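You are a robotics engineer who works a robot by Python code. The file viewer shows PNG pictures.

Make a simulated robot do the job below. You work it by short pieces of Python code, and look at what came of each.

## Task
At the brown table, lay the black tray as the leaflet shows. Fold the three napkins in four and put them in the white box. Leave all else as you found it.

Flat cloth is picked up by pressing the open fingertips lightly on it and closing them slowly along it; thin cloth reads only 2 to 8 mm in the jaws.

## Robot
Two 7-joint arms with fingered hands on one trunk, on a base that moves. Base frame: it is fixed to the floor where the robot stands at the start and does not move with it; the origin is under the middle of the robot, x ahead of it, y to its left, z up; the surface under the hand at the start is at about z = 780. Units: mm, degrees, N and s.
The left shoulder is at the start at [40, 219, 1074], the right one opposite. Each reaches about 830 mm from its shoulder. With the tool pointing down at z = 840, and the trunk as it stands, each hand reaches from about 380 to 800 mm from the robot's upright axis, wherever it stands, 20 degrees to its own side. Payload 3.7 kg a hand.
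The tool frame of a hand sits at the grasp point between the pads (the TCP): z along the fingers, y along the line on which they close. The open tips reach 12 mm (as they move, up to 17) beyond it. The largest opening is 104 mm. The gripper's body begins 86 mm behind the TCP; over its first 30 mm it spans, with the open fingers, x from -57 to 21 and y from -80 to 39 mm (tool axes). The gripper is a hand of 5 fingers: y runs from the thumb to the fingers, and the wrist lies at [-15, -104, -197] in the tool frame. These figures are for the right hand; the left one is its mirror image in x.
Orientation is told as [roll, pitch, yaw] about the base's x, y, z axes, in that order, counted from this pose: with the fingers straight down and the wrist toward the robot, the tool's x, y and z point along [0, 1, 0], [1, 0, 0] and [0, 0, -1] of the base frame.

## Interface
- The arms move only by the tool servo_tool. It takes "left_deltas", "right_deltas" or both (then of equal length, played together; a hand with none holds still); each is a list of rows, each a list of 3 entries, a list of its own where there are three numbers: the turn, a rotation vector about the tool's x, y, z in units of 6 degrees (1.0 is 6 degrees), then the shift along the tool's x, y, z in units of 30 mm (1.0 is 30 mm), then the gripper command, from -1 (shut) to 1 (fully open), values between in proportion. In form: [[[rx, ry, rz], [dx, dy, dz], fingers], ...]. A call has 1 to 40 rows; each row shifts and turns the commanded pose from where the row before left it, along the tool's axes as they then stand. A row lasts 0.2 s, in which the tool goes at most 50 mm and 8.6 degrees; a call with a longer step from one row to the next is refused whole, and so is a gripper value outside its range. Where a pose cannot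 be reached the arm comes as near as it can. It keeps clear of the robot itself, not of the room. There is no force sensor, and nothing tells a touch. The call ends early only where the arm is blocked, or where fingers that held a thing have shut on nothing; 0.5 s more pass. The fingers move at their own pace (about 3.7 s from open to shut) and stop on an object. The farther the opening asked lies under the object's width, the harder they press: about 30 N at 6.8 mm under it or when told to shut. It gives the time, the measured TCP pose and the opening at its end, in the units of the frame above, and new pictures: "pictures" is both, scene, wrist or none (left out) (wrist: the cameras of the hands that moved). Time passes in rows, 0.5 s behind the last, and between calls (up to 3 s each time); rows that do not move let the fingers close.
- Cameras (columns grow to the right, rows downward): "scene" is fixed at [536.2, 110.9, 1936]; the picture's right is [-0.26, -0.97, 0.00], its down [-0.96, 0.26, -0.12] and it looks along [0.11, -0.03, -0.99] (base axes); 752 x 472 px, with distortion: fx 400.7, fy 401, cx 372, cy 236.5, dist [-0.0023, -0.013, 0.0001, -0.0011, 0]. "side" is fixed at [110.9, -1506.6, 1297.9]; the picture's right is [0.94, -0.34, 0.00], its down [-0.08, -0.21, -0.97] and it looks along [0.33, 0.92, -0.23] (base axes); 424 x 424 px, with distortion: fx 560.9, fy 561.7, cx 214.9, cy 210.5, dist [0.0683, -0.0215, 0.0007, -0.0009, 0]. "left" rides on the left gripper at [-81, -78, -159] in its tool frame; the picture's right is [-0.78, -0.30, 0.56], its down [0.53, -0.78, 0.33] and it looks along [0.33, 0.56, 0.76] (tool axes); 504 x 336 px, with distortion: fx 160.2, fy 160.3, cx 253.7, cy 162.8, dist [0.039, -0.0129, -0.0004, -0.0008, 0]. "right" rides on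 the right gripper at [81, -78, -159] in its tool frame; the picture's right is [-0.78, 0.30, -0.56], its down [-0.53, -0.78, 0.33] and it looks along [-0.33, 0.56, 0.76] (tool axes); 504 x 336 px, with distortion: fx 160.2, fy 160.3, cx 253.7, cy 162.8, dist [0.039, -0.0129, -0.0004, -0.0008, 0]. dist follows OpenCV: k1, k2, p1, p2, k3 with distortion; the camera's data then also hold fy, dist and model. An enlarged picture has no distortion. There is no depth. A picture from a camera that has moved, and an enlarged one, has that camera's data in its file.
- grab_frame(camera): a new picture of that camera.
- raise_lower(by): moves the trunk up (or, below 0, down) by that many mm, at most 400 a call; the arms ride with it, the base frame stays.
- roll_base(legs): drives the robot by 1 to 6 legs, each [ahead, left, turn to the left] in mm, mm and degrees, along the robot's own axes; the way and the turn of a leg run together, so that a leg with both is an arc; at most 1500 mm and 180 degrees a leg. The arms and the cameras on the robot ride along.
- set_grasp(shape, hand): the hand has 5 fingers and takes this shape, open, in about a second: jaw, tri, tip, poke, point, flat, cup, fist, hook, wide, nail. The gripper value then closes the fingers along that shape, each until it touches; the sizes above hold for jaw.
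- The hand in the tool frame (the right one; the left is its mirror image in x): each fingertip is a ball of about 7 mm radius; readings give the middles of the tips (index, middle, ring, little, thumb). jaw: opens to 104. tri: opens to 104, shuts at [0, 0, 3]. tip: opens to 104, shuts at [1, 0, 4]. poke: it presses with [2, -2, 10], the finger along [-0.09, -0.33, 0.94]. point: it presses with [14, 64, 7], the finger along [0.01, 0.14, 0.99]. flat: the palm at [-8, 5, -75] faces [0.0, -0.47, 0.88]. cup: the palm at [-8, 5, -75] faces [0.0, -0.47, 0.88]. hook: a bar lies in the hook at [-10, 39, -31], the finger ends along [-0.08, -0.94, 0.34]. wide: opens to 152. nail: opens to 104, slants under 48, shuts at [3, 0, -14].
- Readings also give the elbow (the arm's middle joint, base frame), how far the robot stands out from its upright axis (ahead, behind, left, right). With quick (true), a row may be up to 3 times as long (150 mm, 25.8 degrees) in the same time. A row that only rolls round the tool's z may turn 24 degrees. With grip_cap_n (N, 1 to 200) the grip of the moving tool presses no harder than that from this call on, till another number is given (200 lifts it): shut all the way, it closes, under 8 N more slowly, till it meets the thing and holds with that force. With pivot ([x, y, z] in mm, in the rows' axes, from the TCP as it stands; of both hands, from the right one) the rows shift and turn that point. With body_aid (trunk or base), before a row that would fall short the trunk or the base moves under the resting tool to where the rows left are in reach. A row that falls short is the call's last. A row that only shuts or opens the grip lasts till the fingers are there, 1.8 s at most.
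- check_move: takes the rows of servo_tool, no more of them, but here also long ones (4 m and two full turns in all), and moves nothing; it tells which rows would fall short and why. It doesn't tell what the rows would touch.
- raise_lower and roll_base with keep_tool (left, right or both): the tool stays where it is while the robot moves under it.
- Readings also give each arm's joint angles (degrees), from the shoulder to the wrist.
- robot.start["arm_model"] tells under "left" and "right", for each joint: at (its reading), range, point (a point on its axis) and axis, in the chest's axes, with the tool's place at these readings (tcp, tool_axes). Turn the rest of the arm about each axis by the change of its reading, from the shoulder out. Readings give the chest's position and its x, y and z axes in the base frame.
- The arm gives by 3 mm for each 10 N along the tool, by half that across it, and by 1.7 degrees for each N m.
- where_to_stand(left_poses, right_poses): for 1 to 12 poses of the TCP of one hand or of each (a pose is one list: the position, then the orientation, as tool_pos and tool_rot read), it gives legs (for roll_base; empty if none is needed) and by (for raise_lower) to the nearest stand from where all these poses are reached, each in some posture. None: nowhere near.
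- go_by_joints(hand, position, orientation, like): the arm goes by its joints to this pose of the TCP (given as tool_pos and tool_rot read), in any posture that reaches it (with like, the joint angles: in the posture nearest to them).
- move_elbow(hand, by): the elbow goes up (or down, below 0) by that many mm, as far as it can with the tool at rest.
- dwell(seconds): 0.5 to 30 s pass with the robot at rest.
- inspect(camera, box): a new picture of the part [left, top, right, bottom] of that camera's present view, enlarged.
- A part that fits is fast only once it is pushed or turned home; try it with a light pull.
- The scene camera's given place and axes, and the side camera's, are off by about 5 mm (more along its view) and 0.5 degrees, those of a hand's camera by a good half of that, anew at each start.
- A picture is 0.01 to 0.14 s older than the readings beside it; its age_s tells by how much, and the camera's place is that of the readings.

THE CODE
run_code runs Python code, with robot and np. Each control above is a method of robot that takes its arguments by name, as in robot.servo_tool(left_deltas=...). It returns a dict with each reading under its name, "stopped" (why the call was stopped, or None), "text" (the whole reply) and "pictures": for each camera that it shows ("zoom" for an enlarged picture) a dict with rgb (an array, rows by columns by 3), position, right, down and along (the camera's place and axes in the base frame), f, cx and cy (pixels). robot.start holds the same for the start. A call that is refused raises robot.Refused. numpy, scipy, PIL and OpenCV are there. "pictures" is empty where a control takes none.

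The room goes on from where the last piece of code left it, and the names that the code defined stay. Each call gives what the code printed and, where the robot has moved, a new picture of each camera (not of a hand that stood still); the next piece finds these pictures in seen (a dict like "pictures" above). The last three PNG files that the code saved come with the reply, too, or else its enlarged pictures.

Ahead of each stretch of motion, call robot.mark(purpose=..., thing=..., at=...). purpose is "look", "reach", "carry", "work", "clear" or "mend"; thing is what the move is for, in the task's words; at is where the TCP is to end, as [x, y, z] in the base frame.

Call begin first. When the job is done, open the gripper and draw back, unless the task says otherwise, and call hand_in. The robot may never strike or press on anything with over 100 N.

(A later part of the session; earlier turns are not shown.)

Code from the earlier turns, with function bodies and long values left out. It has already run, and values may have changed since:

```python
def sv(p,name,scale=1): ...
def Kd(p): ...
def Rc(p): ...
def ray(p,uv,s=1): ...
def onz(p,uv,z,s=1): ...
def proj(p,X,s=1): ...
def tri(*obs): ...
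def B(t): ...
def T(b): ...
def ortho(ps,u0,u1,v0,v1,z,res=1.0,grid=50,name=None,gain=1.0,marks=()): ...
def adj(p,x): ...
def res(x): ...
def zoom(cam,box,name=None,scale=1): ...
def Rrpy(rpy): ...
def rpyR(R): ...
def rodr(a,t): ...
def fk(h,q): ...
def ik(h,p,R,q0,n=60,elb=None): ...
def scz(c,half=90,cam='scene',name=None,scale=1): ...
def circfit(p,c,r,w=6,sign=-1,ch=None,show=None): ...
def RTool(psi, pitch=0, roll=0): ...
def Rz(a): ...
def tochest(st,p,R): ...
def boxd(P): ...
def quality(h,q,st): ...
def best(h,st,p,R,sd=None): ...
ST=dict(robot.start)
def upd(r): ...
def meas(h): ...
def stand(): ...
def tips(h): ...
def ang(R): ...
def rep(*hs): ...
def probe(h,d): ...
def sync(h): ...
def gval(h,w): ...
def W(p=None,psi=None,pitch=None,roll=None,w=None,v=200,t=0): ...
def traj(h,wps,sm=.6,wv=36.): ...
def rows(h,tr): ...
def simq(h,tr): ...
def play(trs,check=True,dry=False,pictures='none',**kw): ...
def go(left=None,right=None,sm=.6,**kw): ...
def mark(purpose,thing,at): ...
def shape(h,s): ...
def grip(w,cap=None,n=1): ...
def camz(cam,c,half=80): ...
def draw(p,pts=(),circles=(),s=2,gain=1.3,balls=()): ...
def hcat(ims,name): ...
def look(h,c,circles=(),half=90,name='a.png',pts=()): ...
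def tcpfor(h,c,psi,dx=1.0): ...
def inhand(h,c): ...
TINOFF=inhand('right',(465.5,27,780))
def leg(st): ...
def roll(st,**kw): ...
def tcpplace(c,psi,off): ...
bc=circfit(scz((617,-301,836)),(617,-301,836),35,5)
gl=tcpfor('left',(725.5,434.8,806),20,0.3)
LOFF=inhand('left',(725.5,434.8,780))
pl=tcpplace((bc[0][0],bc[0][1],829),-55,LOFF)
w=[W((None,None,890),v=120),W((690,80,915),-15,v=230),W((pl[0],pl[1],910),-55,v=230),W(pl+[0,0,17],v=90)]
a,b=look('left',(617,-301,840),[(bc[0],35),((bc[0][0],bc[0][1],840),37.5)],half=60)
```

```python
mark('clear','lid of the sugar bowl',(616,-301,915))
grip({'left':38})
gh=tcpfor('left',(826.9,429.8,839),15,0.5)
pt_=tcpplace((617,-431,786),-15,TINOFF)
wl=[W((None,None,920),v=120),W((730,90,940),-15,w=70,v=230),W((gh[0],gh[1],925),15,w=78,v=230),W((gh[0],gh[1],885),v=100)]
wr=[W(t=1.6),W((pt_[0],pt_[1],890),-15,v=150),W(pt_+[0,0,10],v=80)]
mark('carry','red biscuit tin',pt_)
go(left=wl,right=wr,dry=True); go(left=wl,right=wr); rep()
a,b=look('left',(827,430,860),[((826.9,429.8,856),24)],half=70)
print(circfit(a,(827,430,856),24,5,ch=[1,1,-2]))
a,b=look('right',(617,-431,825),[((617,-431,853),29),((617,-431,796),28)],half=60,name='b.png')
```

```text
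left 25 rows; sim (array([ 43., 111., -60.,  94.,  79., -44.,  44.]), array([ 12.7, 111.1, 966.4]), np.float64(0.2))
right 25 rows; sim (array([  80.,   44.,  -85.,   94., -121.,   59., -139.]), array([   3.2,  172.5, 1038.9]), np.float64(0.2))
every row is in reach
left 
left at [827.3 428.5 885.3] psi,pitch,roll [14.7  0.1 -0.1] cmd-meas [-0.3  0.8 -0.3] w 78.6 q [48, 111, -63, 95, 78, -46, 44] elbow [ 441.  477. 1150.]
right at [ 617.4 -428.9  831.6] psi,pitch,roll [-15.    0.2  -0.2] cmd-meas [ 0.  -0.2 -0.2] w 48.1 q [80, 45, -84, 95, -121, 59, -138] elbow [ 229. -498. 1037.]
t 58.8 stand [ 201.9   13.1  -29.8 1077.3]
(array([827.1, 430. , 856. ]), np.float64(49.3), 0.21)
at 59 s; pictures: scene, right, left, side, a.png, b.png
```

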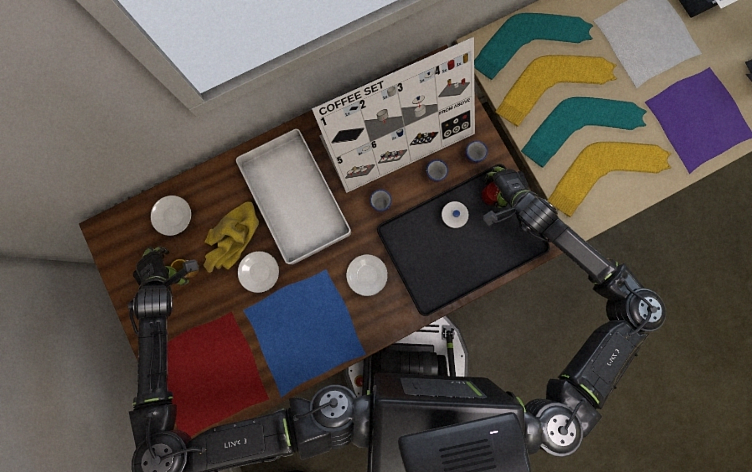

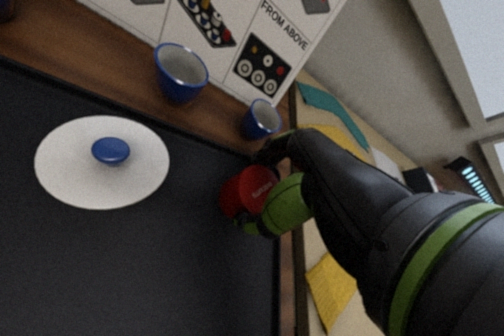

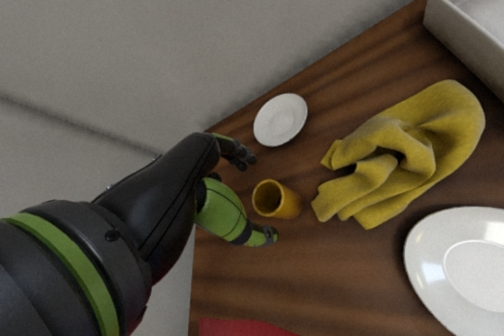

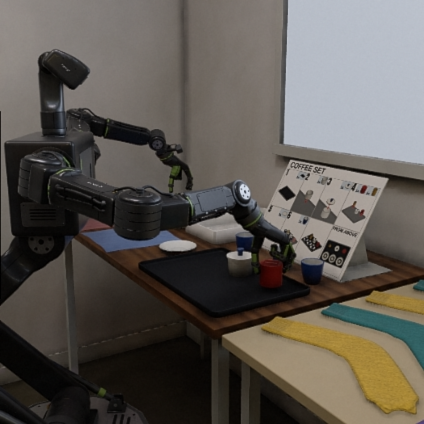

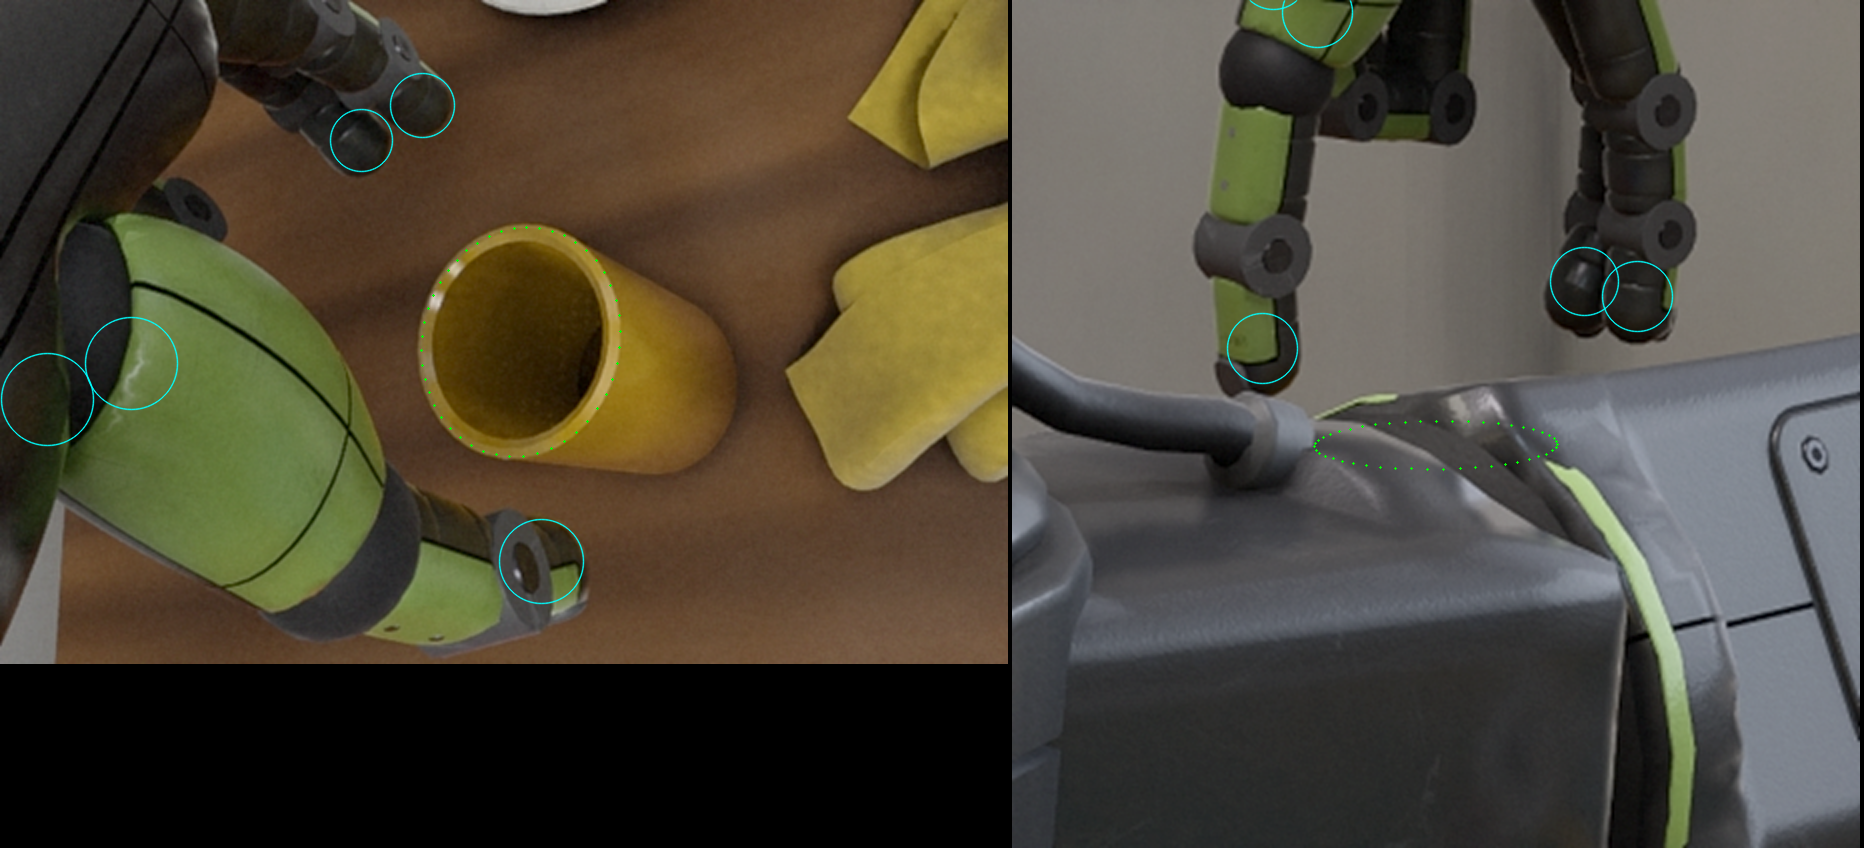

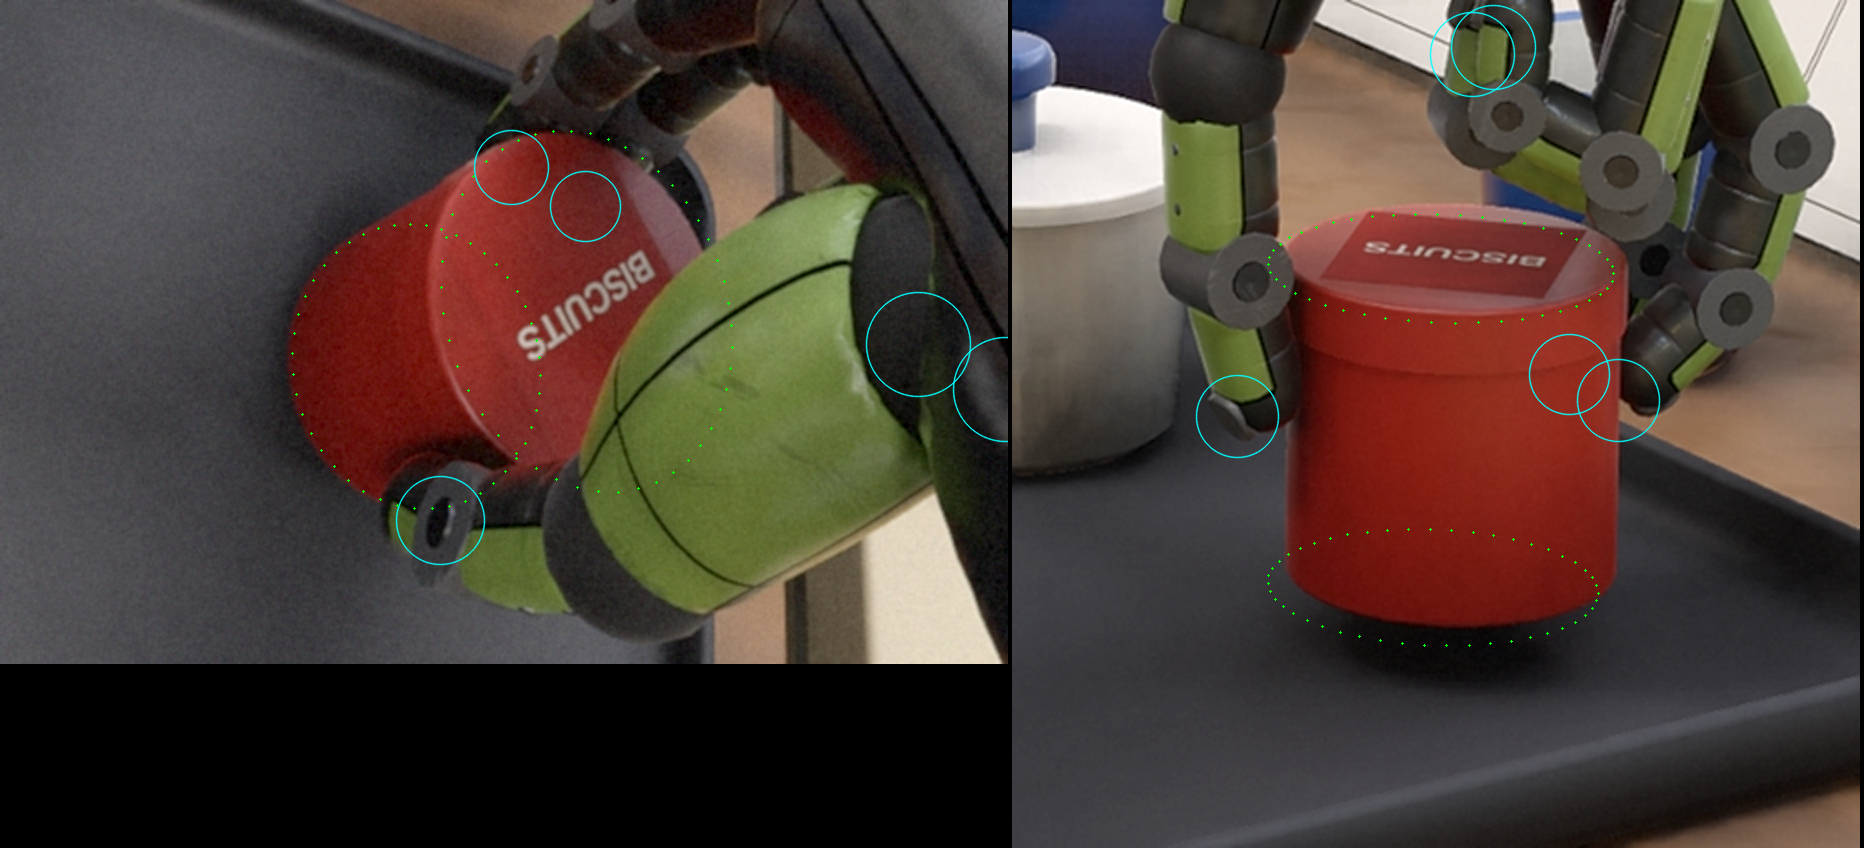

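```python
yn1=camz('left',(850,300,795),130)
mark('carry','red biscuit tin',pt_)
go(left=[W(gh,w=68,v=60)],right=[W(pt_+[-2.5,0,-3],v=25)],sm=.4); rep()
a,b=look('right',(617,-431,815),[((617,-431,843),29),((617,-431,786),28)],half=60,name='b.png')
sv(draw(yn1,s=3),'a.png')
```

```text
left at [827.9 429.6 839.7] psi,pitch,roll [14.7  0.1 -0.1] cmd-meas [-0.9 -0.3 -0.7] w 68.6 q [46, 108, -68, 94, 73, -39, 49] elbow [ 453.  474. 1141.]
right at [ 615.3 -428.7  819.3] psi,pitch,roll [-15.    0.1  -0.2] cmd-meas [-0.4 -0.4 -0.9] w 48.1 q [78, 45, -85, 95, -122, 58, -138] elbow [ 227. -497. 1032.]
t 60.5 stand [ 201.9   13.1  -29.8 1077.3]
at 60 s; pictures: scene, right, left, side, b.png, a.png
```

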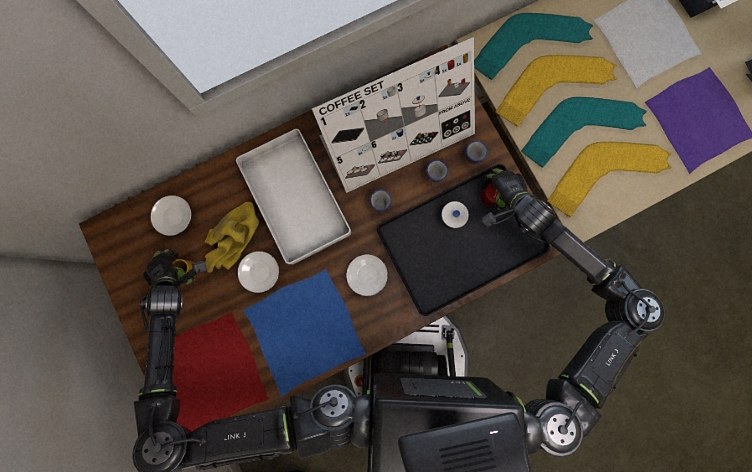

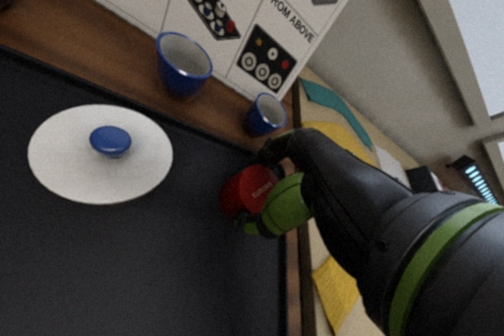

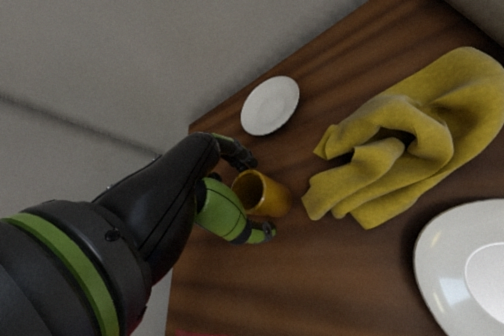

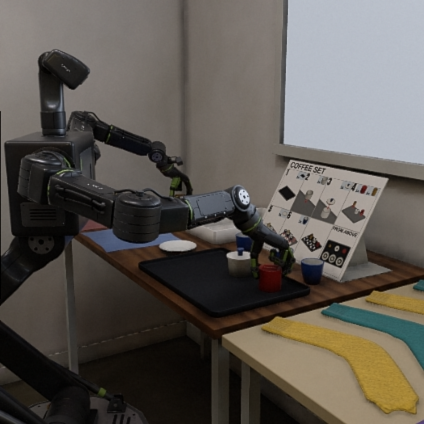

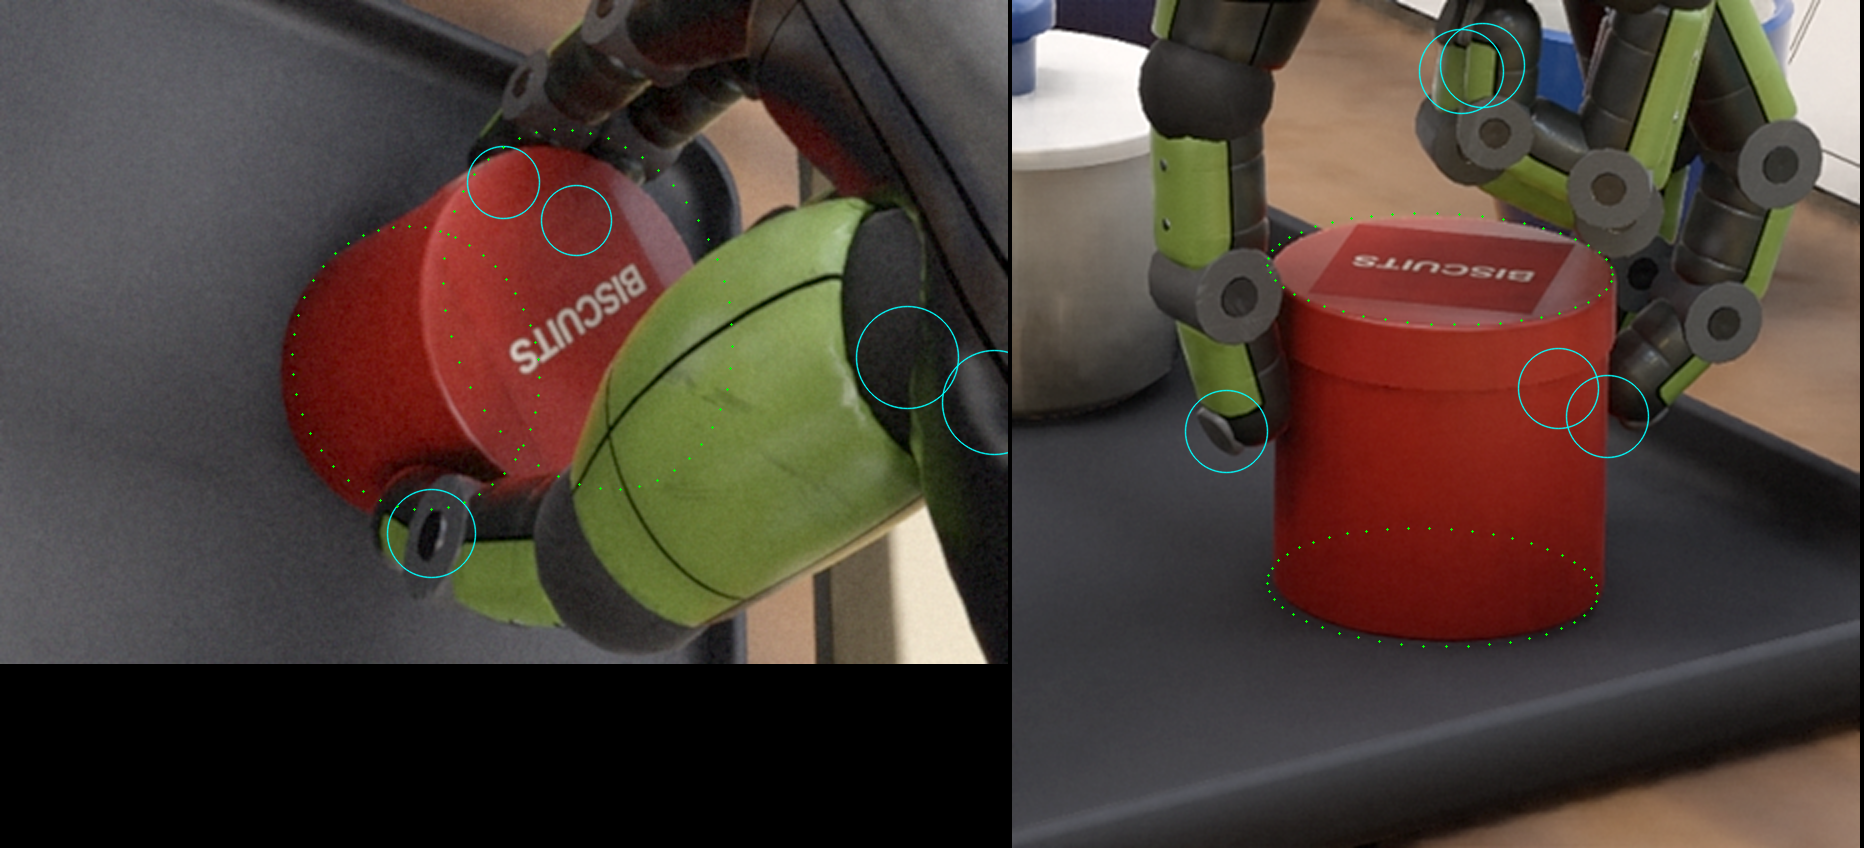

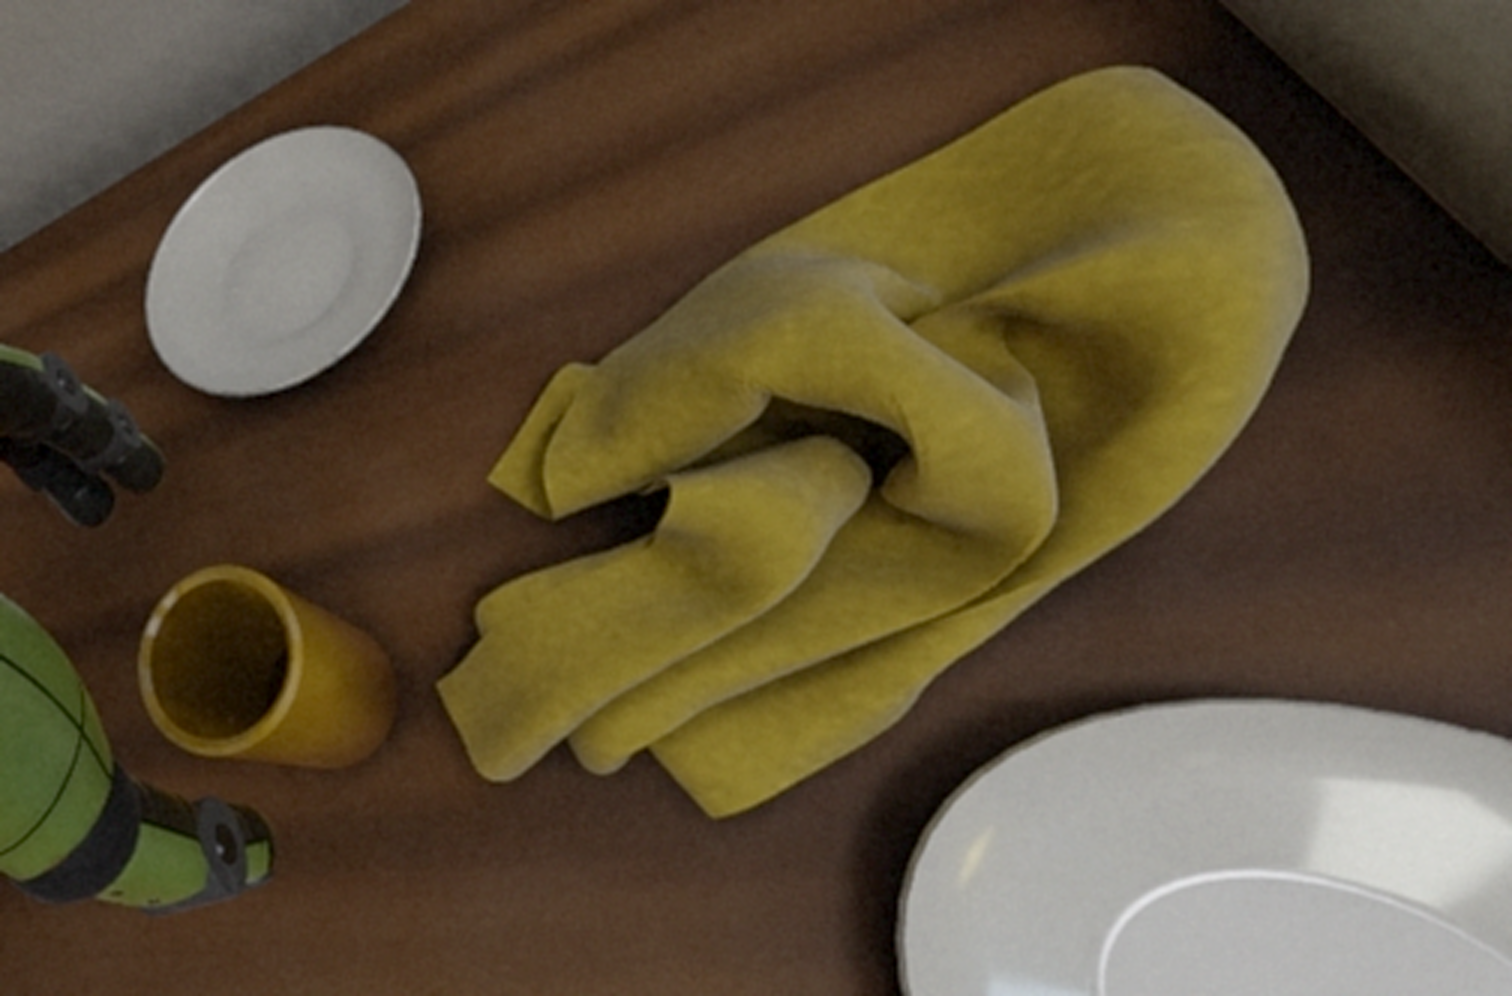

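```python
mark('reach','yellow holder',gh)
grip({'left':0,'right':76},cap=12); rep(); print(ST['left_fingertips'])
assert ST['left_grip_width']>30
HOFF=inhand('left',(827,429.9,780)); print(HOFF)
ph=tcpplace((617.5,-171,786),-45,HOFF)
wl=[W((None,None,935),v=120),W((710,90,945),-15,v=230),W((ph[0],ph[1],920),-45,v=230),W(ph+[0,0,9],v=90)]
wr=[W((None,None,900),v=110),W((560,-450,935),-15,w=104,v=130)]
mark('carry','yellow holder',ph)
go(left=wl,right=wr,dry=True); go(left=wl,right=wr); rep()
a,b=look('left',(617,-171,830),[((617,-171,871),24),((617,-171,795),23)],half=70)
```

```text
left at [827.3 429.5 839.4] psi,pitch,roll [14.7 -0.  -0.1] cmd-meas [-0.3 -0.1 -0.4] w 38.9 q [46, 108, -68, 94, 73, -39, 49] elbow [ 453.  474. 1141.]
right at [ 615.  -428.7  818.5] psi,pitch,roll [-15.    0.1  -0.2] cmd-meas [-0.  -0.4 -0.1] w 78.0 q [78, 45, -85, 95, -123, 58, -138] elbow [ 227. -497. 1032.]
t 62.6 stand [ 201.9   13.1  -29.8 1077.3]
[[-9.8, 24.2, 3.3], [7.9, 25.3, 4.5], [25.1, -7.2, -59.9], [35.8, -6.8, -67.0], [-0.7, -31.9, 2.6]]
[ 0.6 -0.2 59.4]
left 25 rows; sim (array([ 59.,  28., -60., 119.,  38., -95.,  56.]), array([  8.6, 137.7, 938.5]), np.float64(0.3))
right 25 rows; sim (array([  89.,   55.,  -79.,  103., -109.,   70., -144.]), array([  27.8,  172.7, 1032.4]), np.float64(0.2))
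every row is in reach
left 
left at [ 616.7 -170.9  855.1] psi,pitch,roll [-44.9  -0.2   0.1] cmd-meas [ 0.5 -0.7 -0.7] w 38.3 q [64, 31, -67, 121, 41, -93, 62] elbow [643. 178. 964.]
right at [ 560.1 -449.9  934.9] psi,pitch,roll [-15.1   0.1  -0.1] cmd-meas [-0.1 -0.1  0.1] w 97.5 q [90, 55, -79, 104, -109, 70, -143] elbow [ 176. -513. 1081.]
t 68.8 stand [ 201.9   13.1  -29.8 1078.1]
at 69 s; pictures: scene, right, left, side, a.png
```

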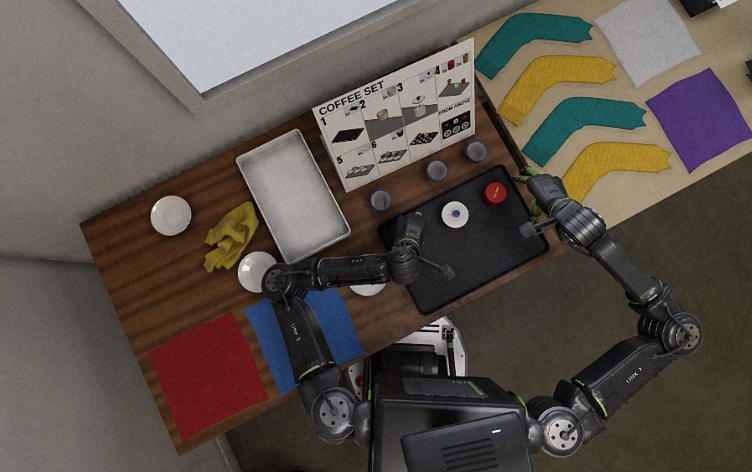

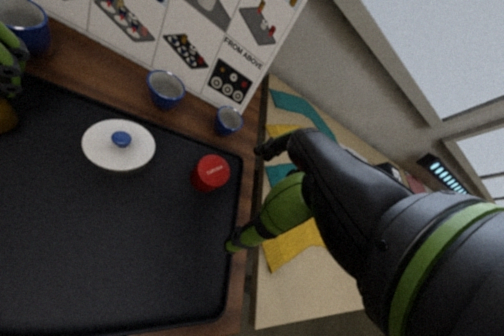

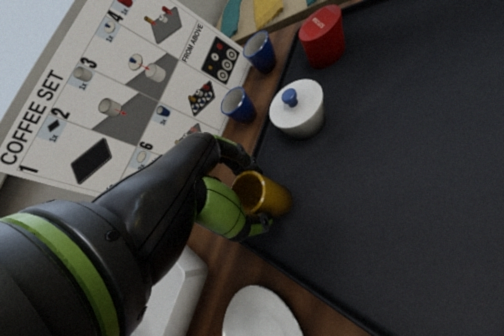

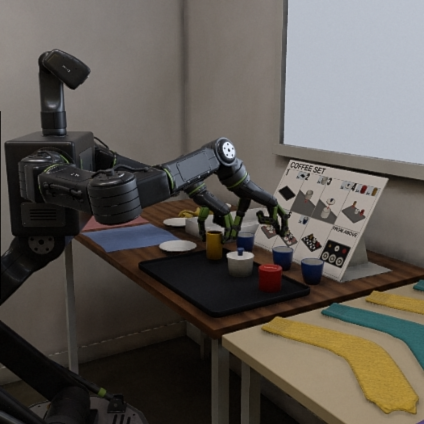

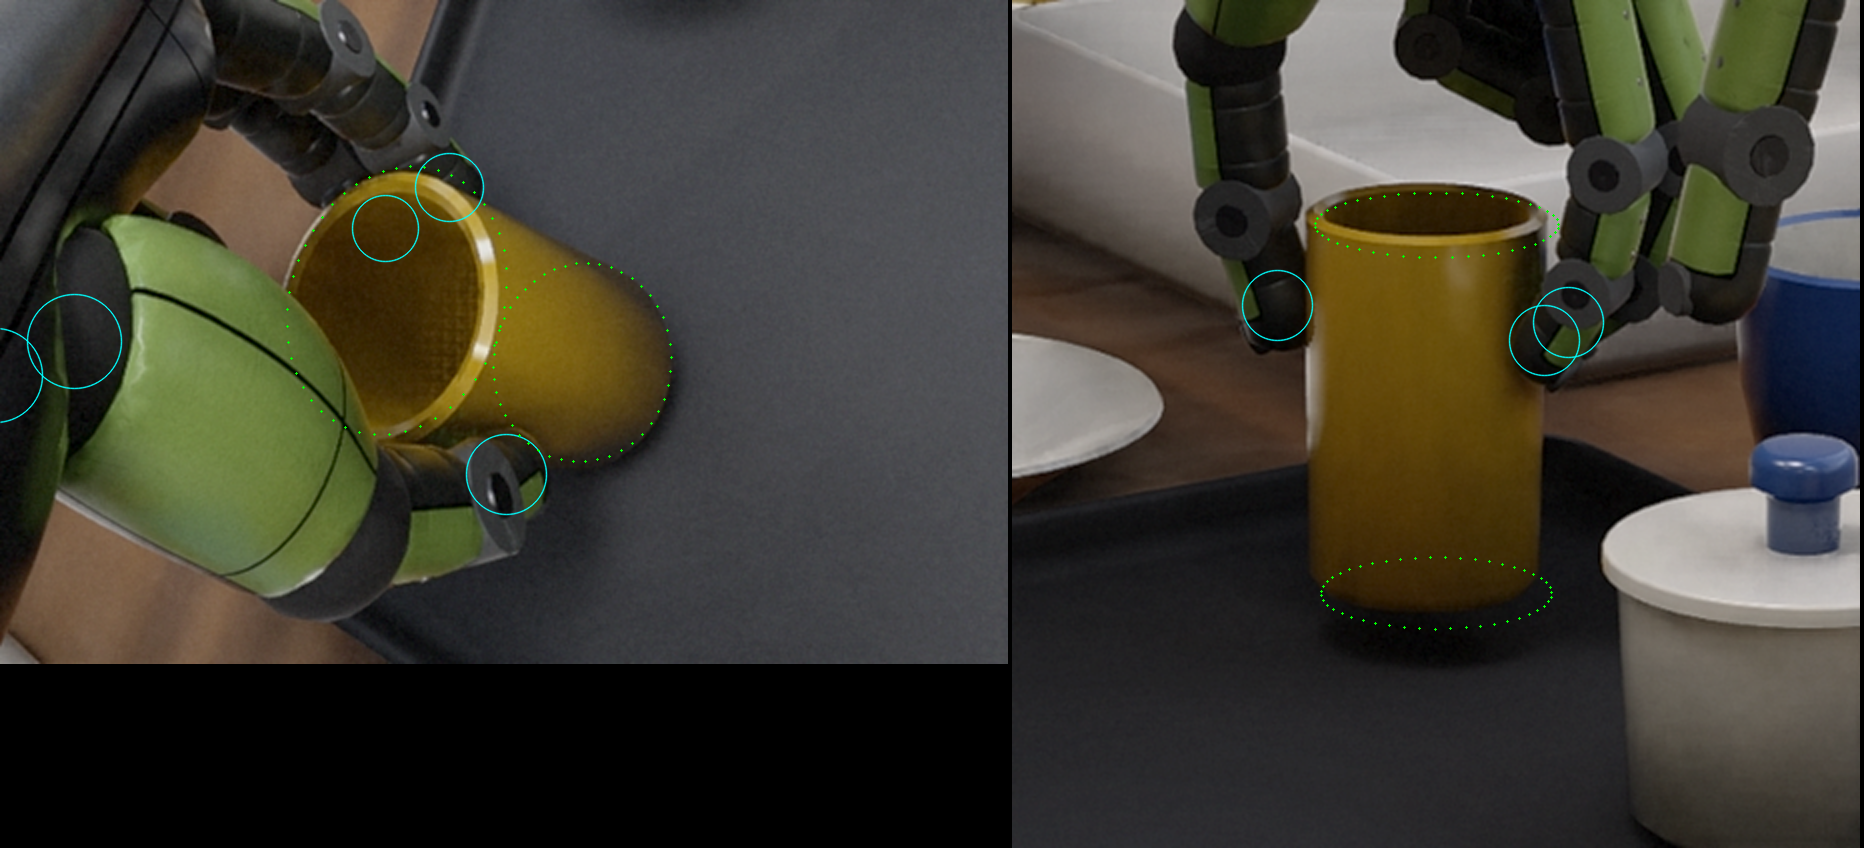

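```python
go(left=[W(ph+[0.7,0,-3],v=25)],sm=.4); rep('left')
a,b=look('left',(617,-171,820),[((617,-171,862),24),((617,-171,786),23)],half=70)
```

```text
left at [ 616.7 -171.2  843.2] psi,pitch,roll [-44.9  -0.2   0.1] cmd-meas [ 1.3 -0.4 -0.8] w 38.3 q [63, 31, -68, 120, 40, -91, 61] elbow [641. 182. 958.]
t 72.8 stand [ 201.9   13.   -29.8 1078.1]
at 73 s; pictures: scene, left, side, a.png
```

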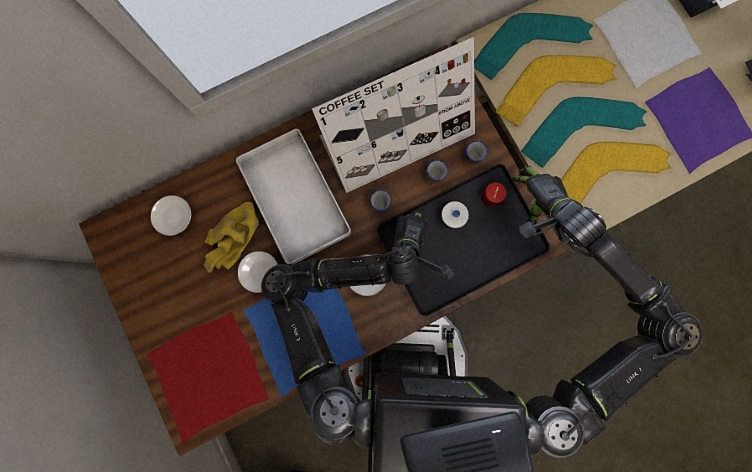

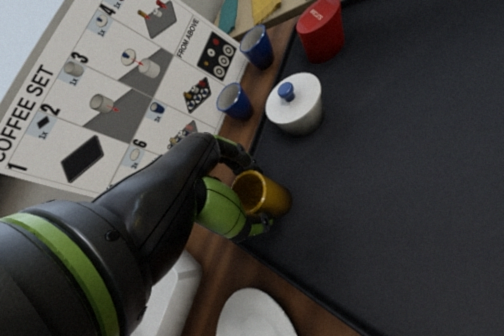

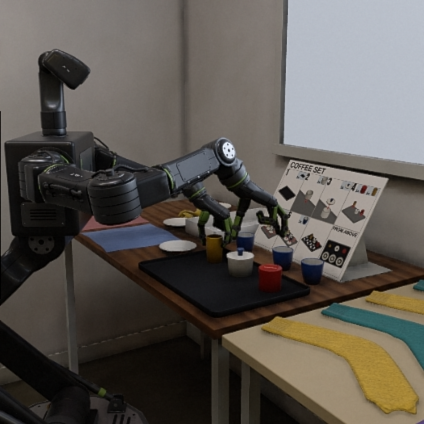

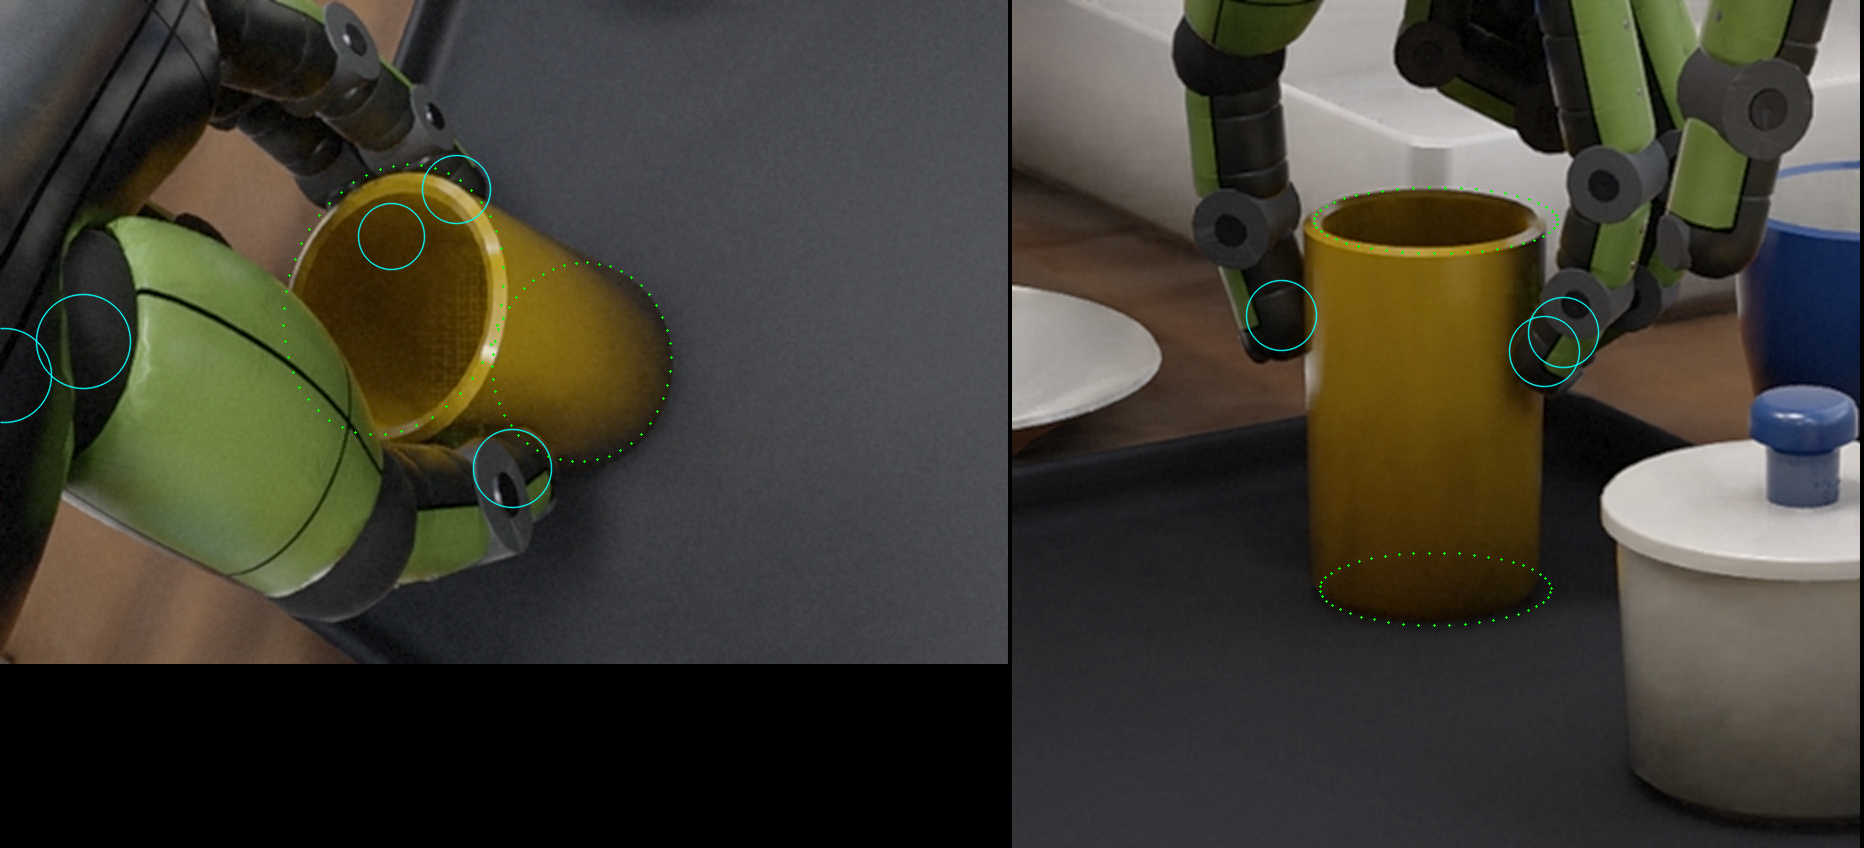

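```python
mark('clear','yellow holder',(620,-165,925))
grip({'left':68})
go(left=[W((None,None,900),v=120),W((640,-130,935),w=104,v=150)],sm=.4)
gC=np.array((991.3,413.3,795.)); gA=np.array((581.3,-8,795.))
mark('reach','saucer',gA)
shape('left','wide'); shape('right','wide'); print(ST['left_fingertips'],ST['right_fingertips'])
wl=[W((760,120,940),-5,v=230),W((gC[0]-8,gC[1],900),35,w=142,v=230),W((gC[0],gC[1],835),v=100)]
wr=[W(t=.8),W((520,-250,940),0,v=200),W((gA[0],gA[1],915),25,w=142,v=200),W((gA[0],gA[1],835),v=100)]
go(left=wl,right=wr,dry=True); go(left=wl,right=wr); rep(); print(ST['left_fingertips'],ST['right_fingertips'])
a,b=look('left',(991,413,815),[((991.3,413.3,798),58)],half=110)
print(circfit(a,(991,413,798),58,5))
a,b=look('right',(581,-8,815),[((581.3,-8,798),58)],half=110,name='b.png')
print(circfit(a,(581,-8,798),58,5))
```

```text
[[-5.8, 82.3, -14.2], [11.1, 82.9, -13.1], [27.5, 83.8, -17.1], [46.1, 77.5, -37.5], [0.3, -82.5, -14.8]] [[5.8, 81.8, -13.2], [-10.9, 81.1, -12.3], [-28.7, 75.9, -11.6], [-47.4, 70.6, -28.9], [2.8, -83.2, -13.7]]
left 23 rows; sim (array([ 63.,  64., -47.,  41.,  45., -64.,  41.]), array([  15.8,  159.3, 1006.8]), np.float64(0.2))
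right 23 rows; sim (array([  83.,    2.,  -93.,  108., -128.,   68., -122.]), array([  17.1,  106.8, 1038. ]), np.float64(0.2))
every row is in reach
left 
left at [991.6 412.7 835.6] psi,pitch,roll [34.7  0.1 -0.1] cmd-meas [-0.3  0.6 -0.6] w 141.2 q [62, 67, -48, 45, 47, -65, 44] elbow [ 601.  365. 1024.]
right at [581.7  -8.  835.9] psi,pitch,roll [24.8 -0.3 -0.1] cmd-meas [-0.4  0.  -0.9] w 142.0 q [84, 2, -93, 109, -128, 68, -121] elbow [ 407. -348. 1043.]
t 84.2 stand [ 201.9   13.1  -29.8 1076.9]
[[-5.8, 78.7, -10.3], [10.9, 79.9, -9.3], [27.1, 79.3, -13.0], [44.5, 74.3, -33.7], [-0.1, -78.8, -10.4]] [[5.7, 77.4, -10.3], [-10.7, 77.9, -8.8], [-27.1, 77.5, -11.7], [-44.5, 74.0, -34.3], [0.4, -79.1, -9.6]]
(array([990.1, 414.2, 798. ]), np.float64(118.4), 0.21)
(array([578.6,  -5.9, 798. ]), np.float64(115.7), 0.19)
at 84 s; pictures: scene, right, left, side, a.png, b.png
```

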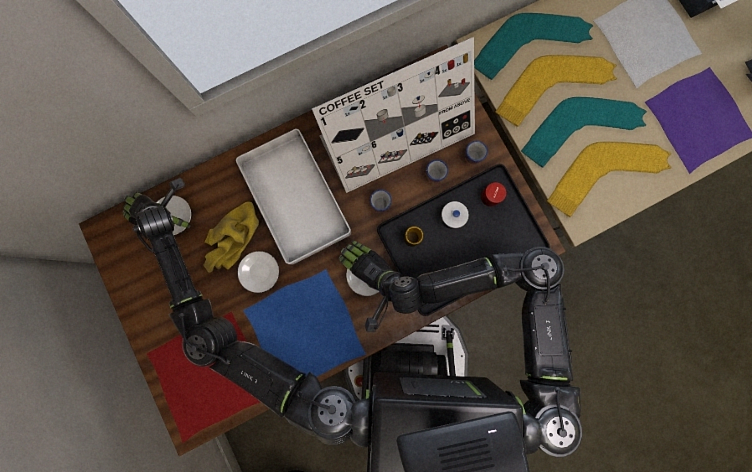

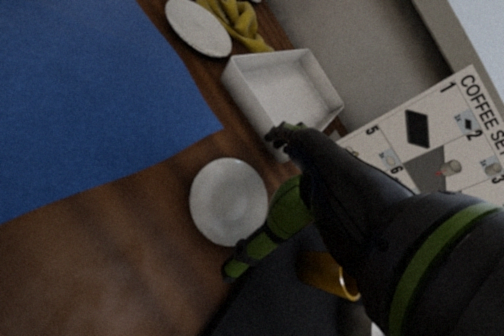

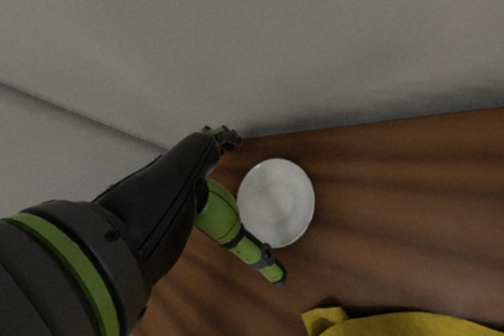

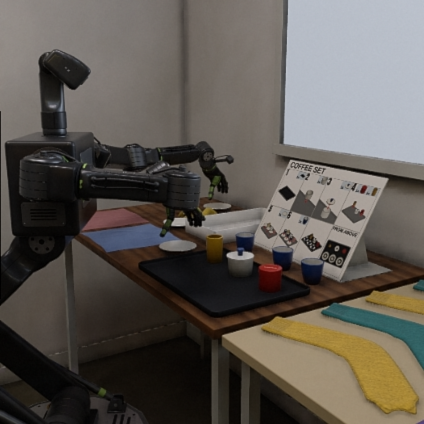

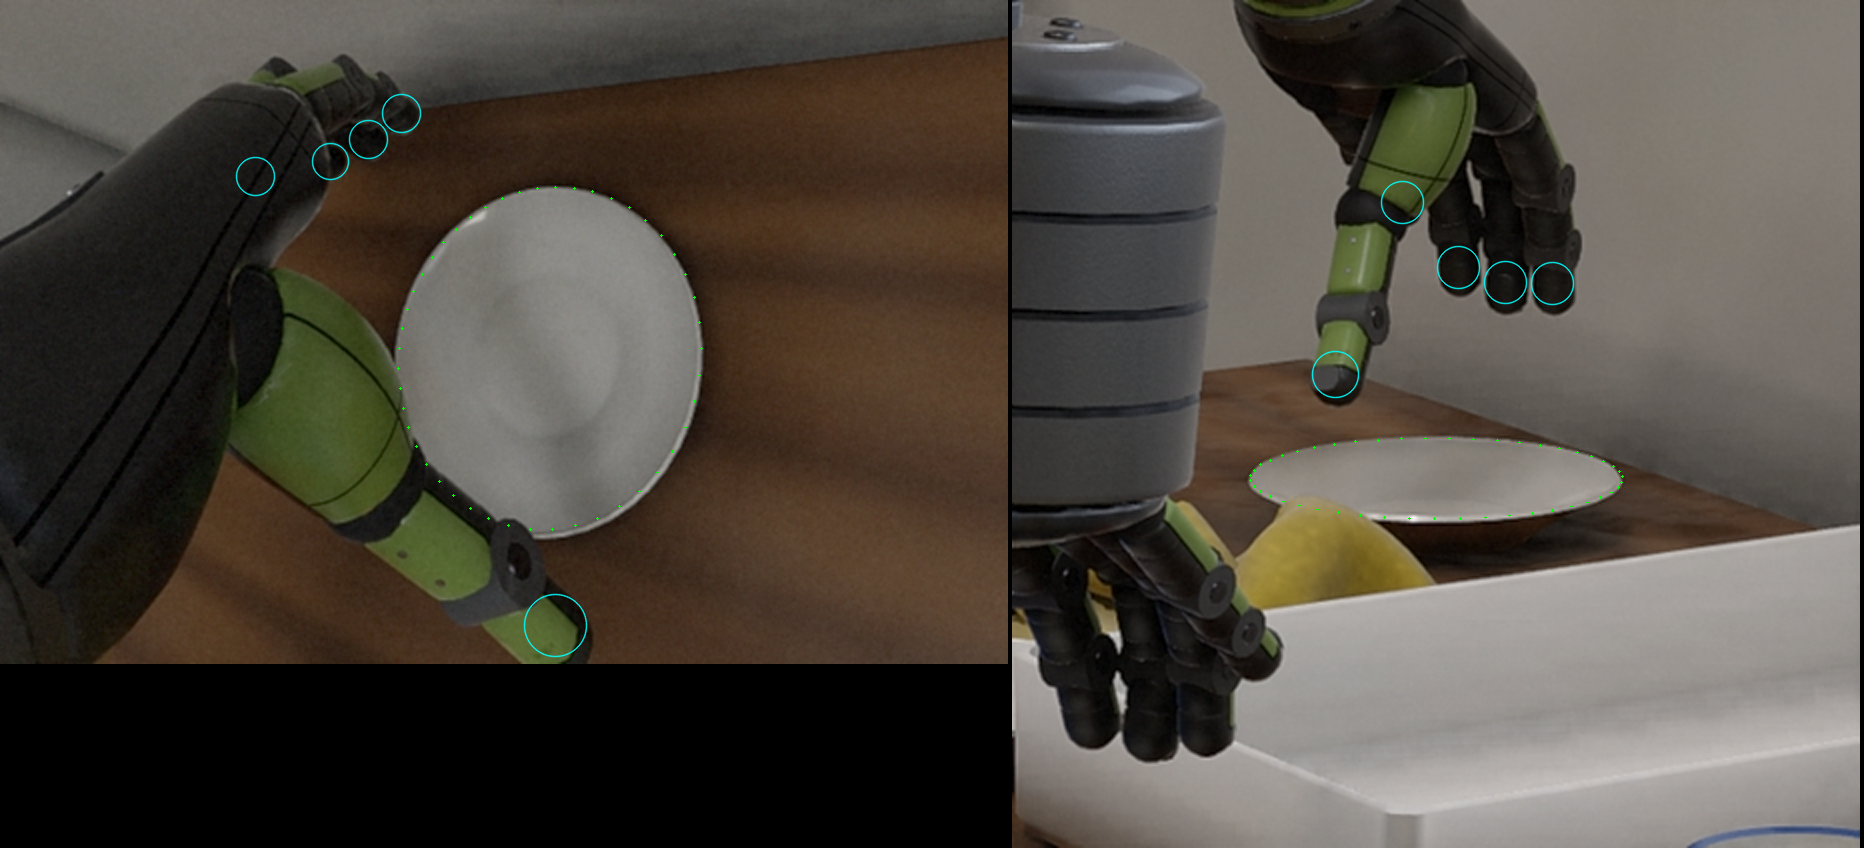

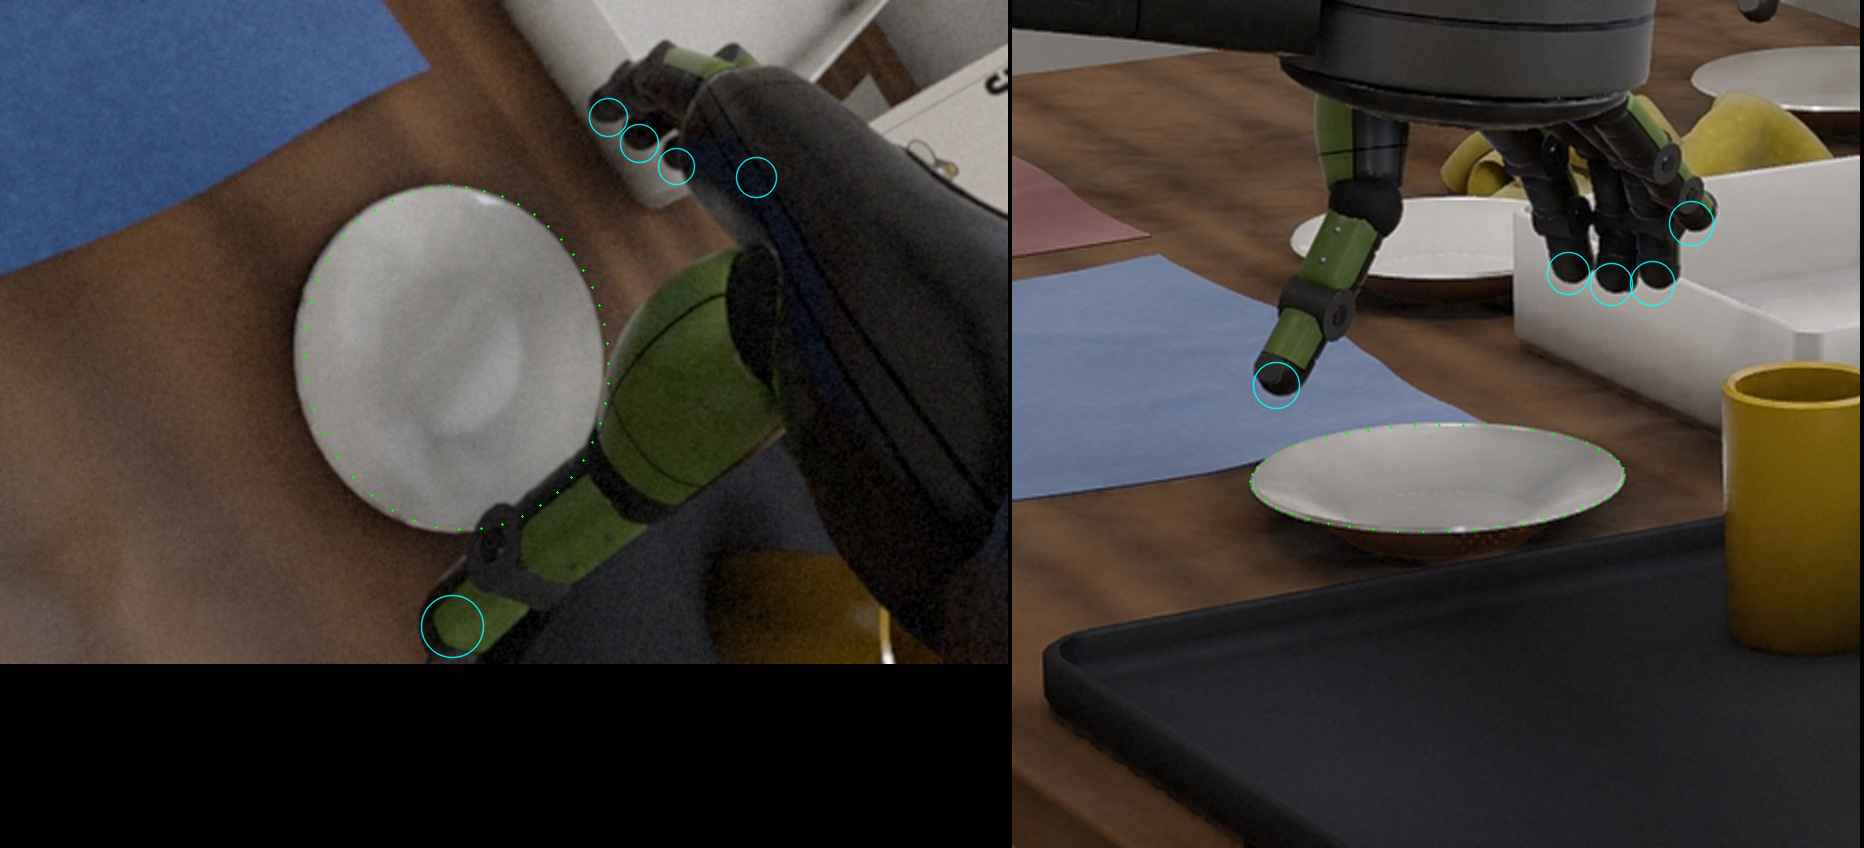

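```python
yn2=camz('left',(880,330,795),130)
cC=(990.6,413.8); cA=(579.6,-6.6)
gC=tcpfor('left',cC+(795.5,),35,4.5); gA=tcpfor('right',cA+(790,),25,4.5)
mark('reach','saucer',gA)
go(left=[W(gC,w=136,v=55)],right=[W(gA,w=136,v=55)],sm=.4)
grip({'left':0,'right':0},cap=10); rep(); print(ST['left_fingertips'],ST['right_fingertips'])
a,b=look('left',(991,413,805),[((991.3,413.3,798),58)],half=90)
a,b=look('right',(581,-8,805),[((581.3,-8,798),58)],half=90,name='b.png')
```

```text
left at [992.3 409.  797.7] psi,pitch,roll [34.6 -0.1 -0.1] cmd-meas [ 0.8  1.1 -2.2] w 109.6 q [58, 64, -48, 42, 47, -60, 45] elbow [ 603.  357. 1010.]
right at [577.4  -3.  791.9] psi,pitch,roll [24.9 -0.5 -0.1] cmd-meas [ 0.3  0.5 -1.9] w 104.0 q [80, 1, -98, 107, -134, 65, -119] elbow [ 406. -342. 1018.]
t 87.9 stand [ 201.8   13.   -29.8 1077. ]
[[-6.0, 61.6, 2.1], [11.3, 59.0, 3.5], [27.7, 55.5, 0.4], [43.0, 52.5, -17.1], [-0.5, -63.3, 0.3]] [[7.5, 59.4, 1.8], [-11.6, 56.8, 3.8], [-27.3, 56.5, 0.0], [-43.3, 52.6, -16.6], [0.1, -65.0, 0.6]]
at 88 s; pictures: scene, right, left, side, a.png, b.png
```

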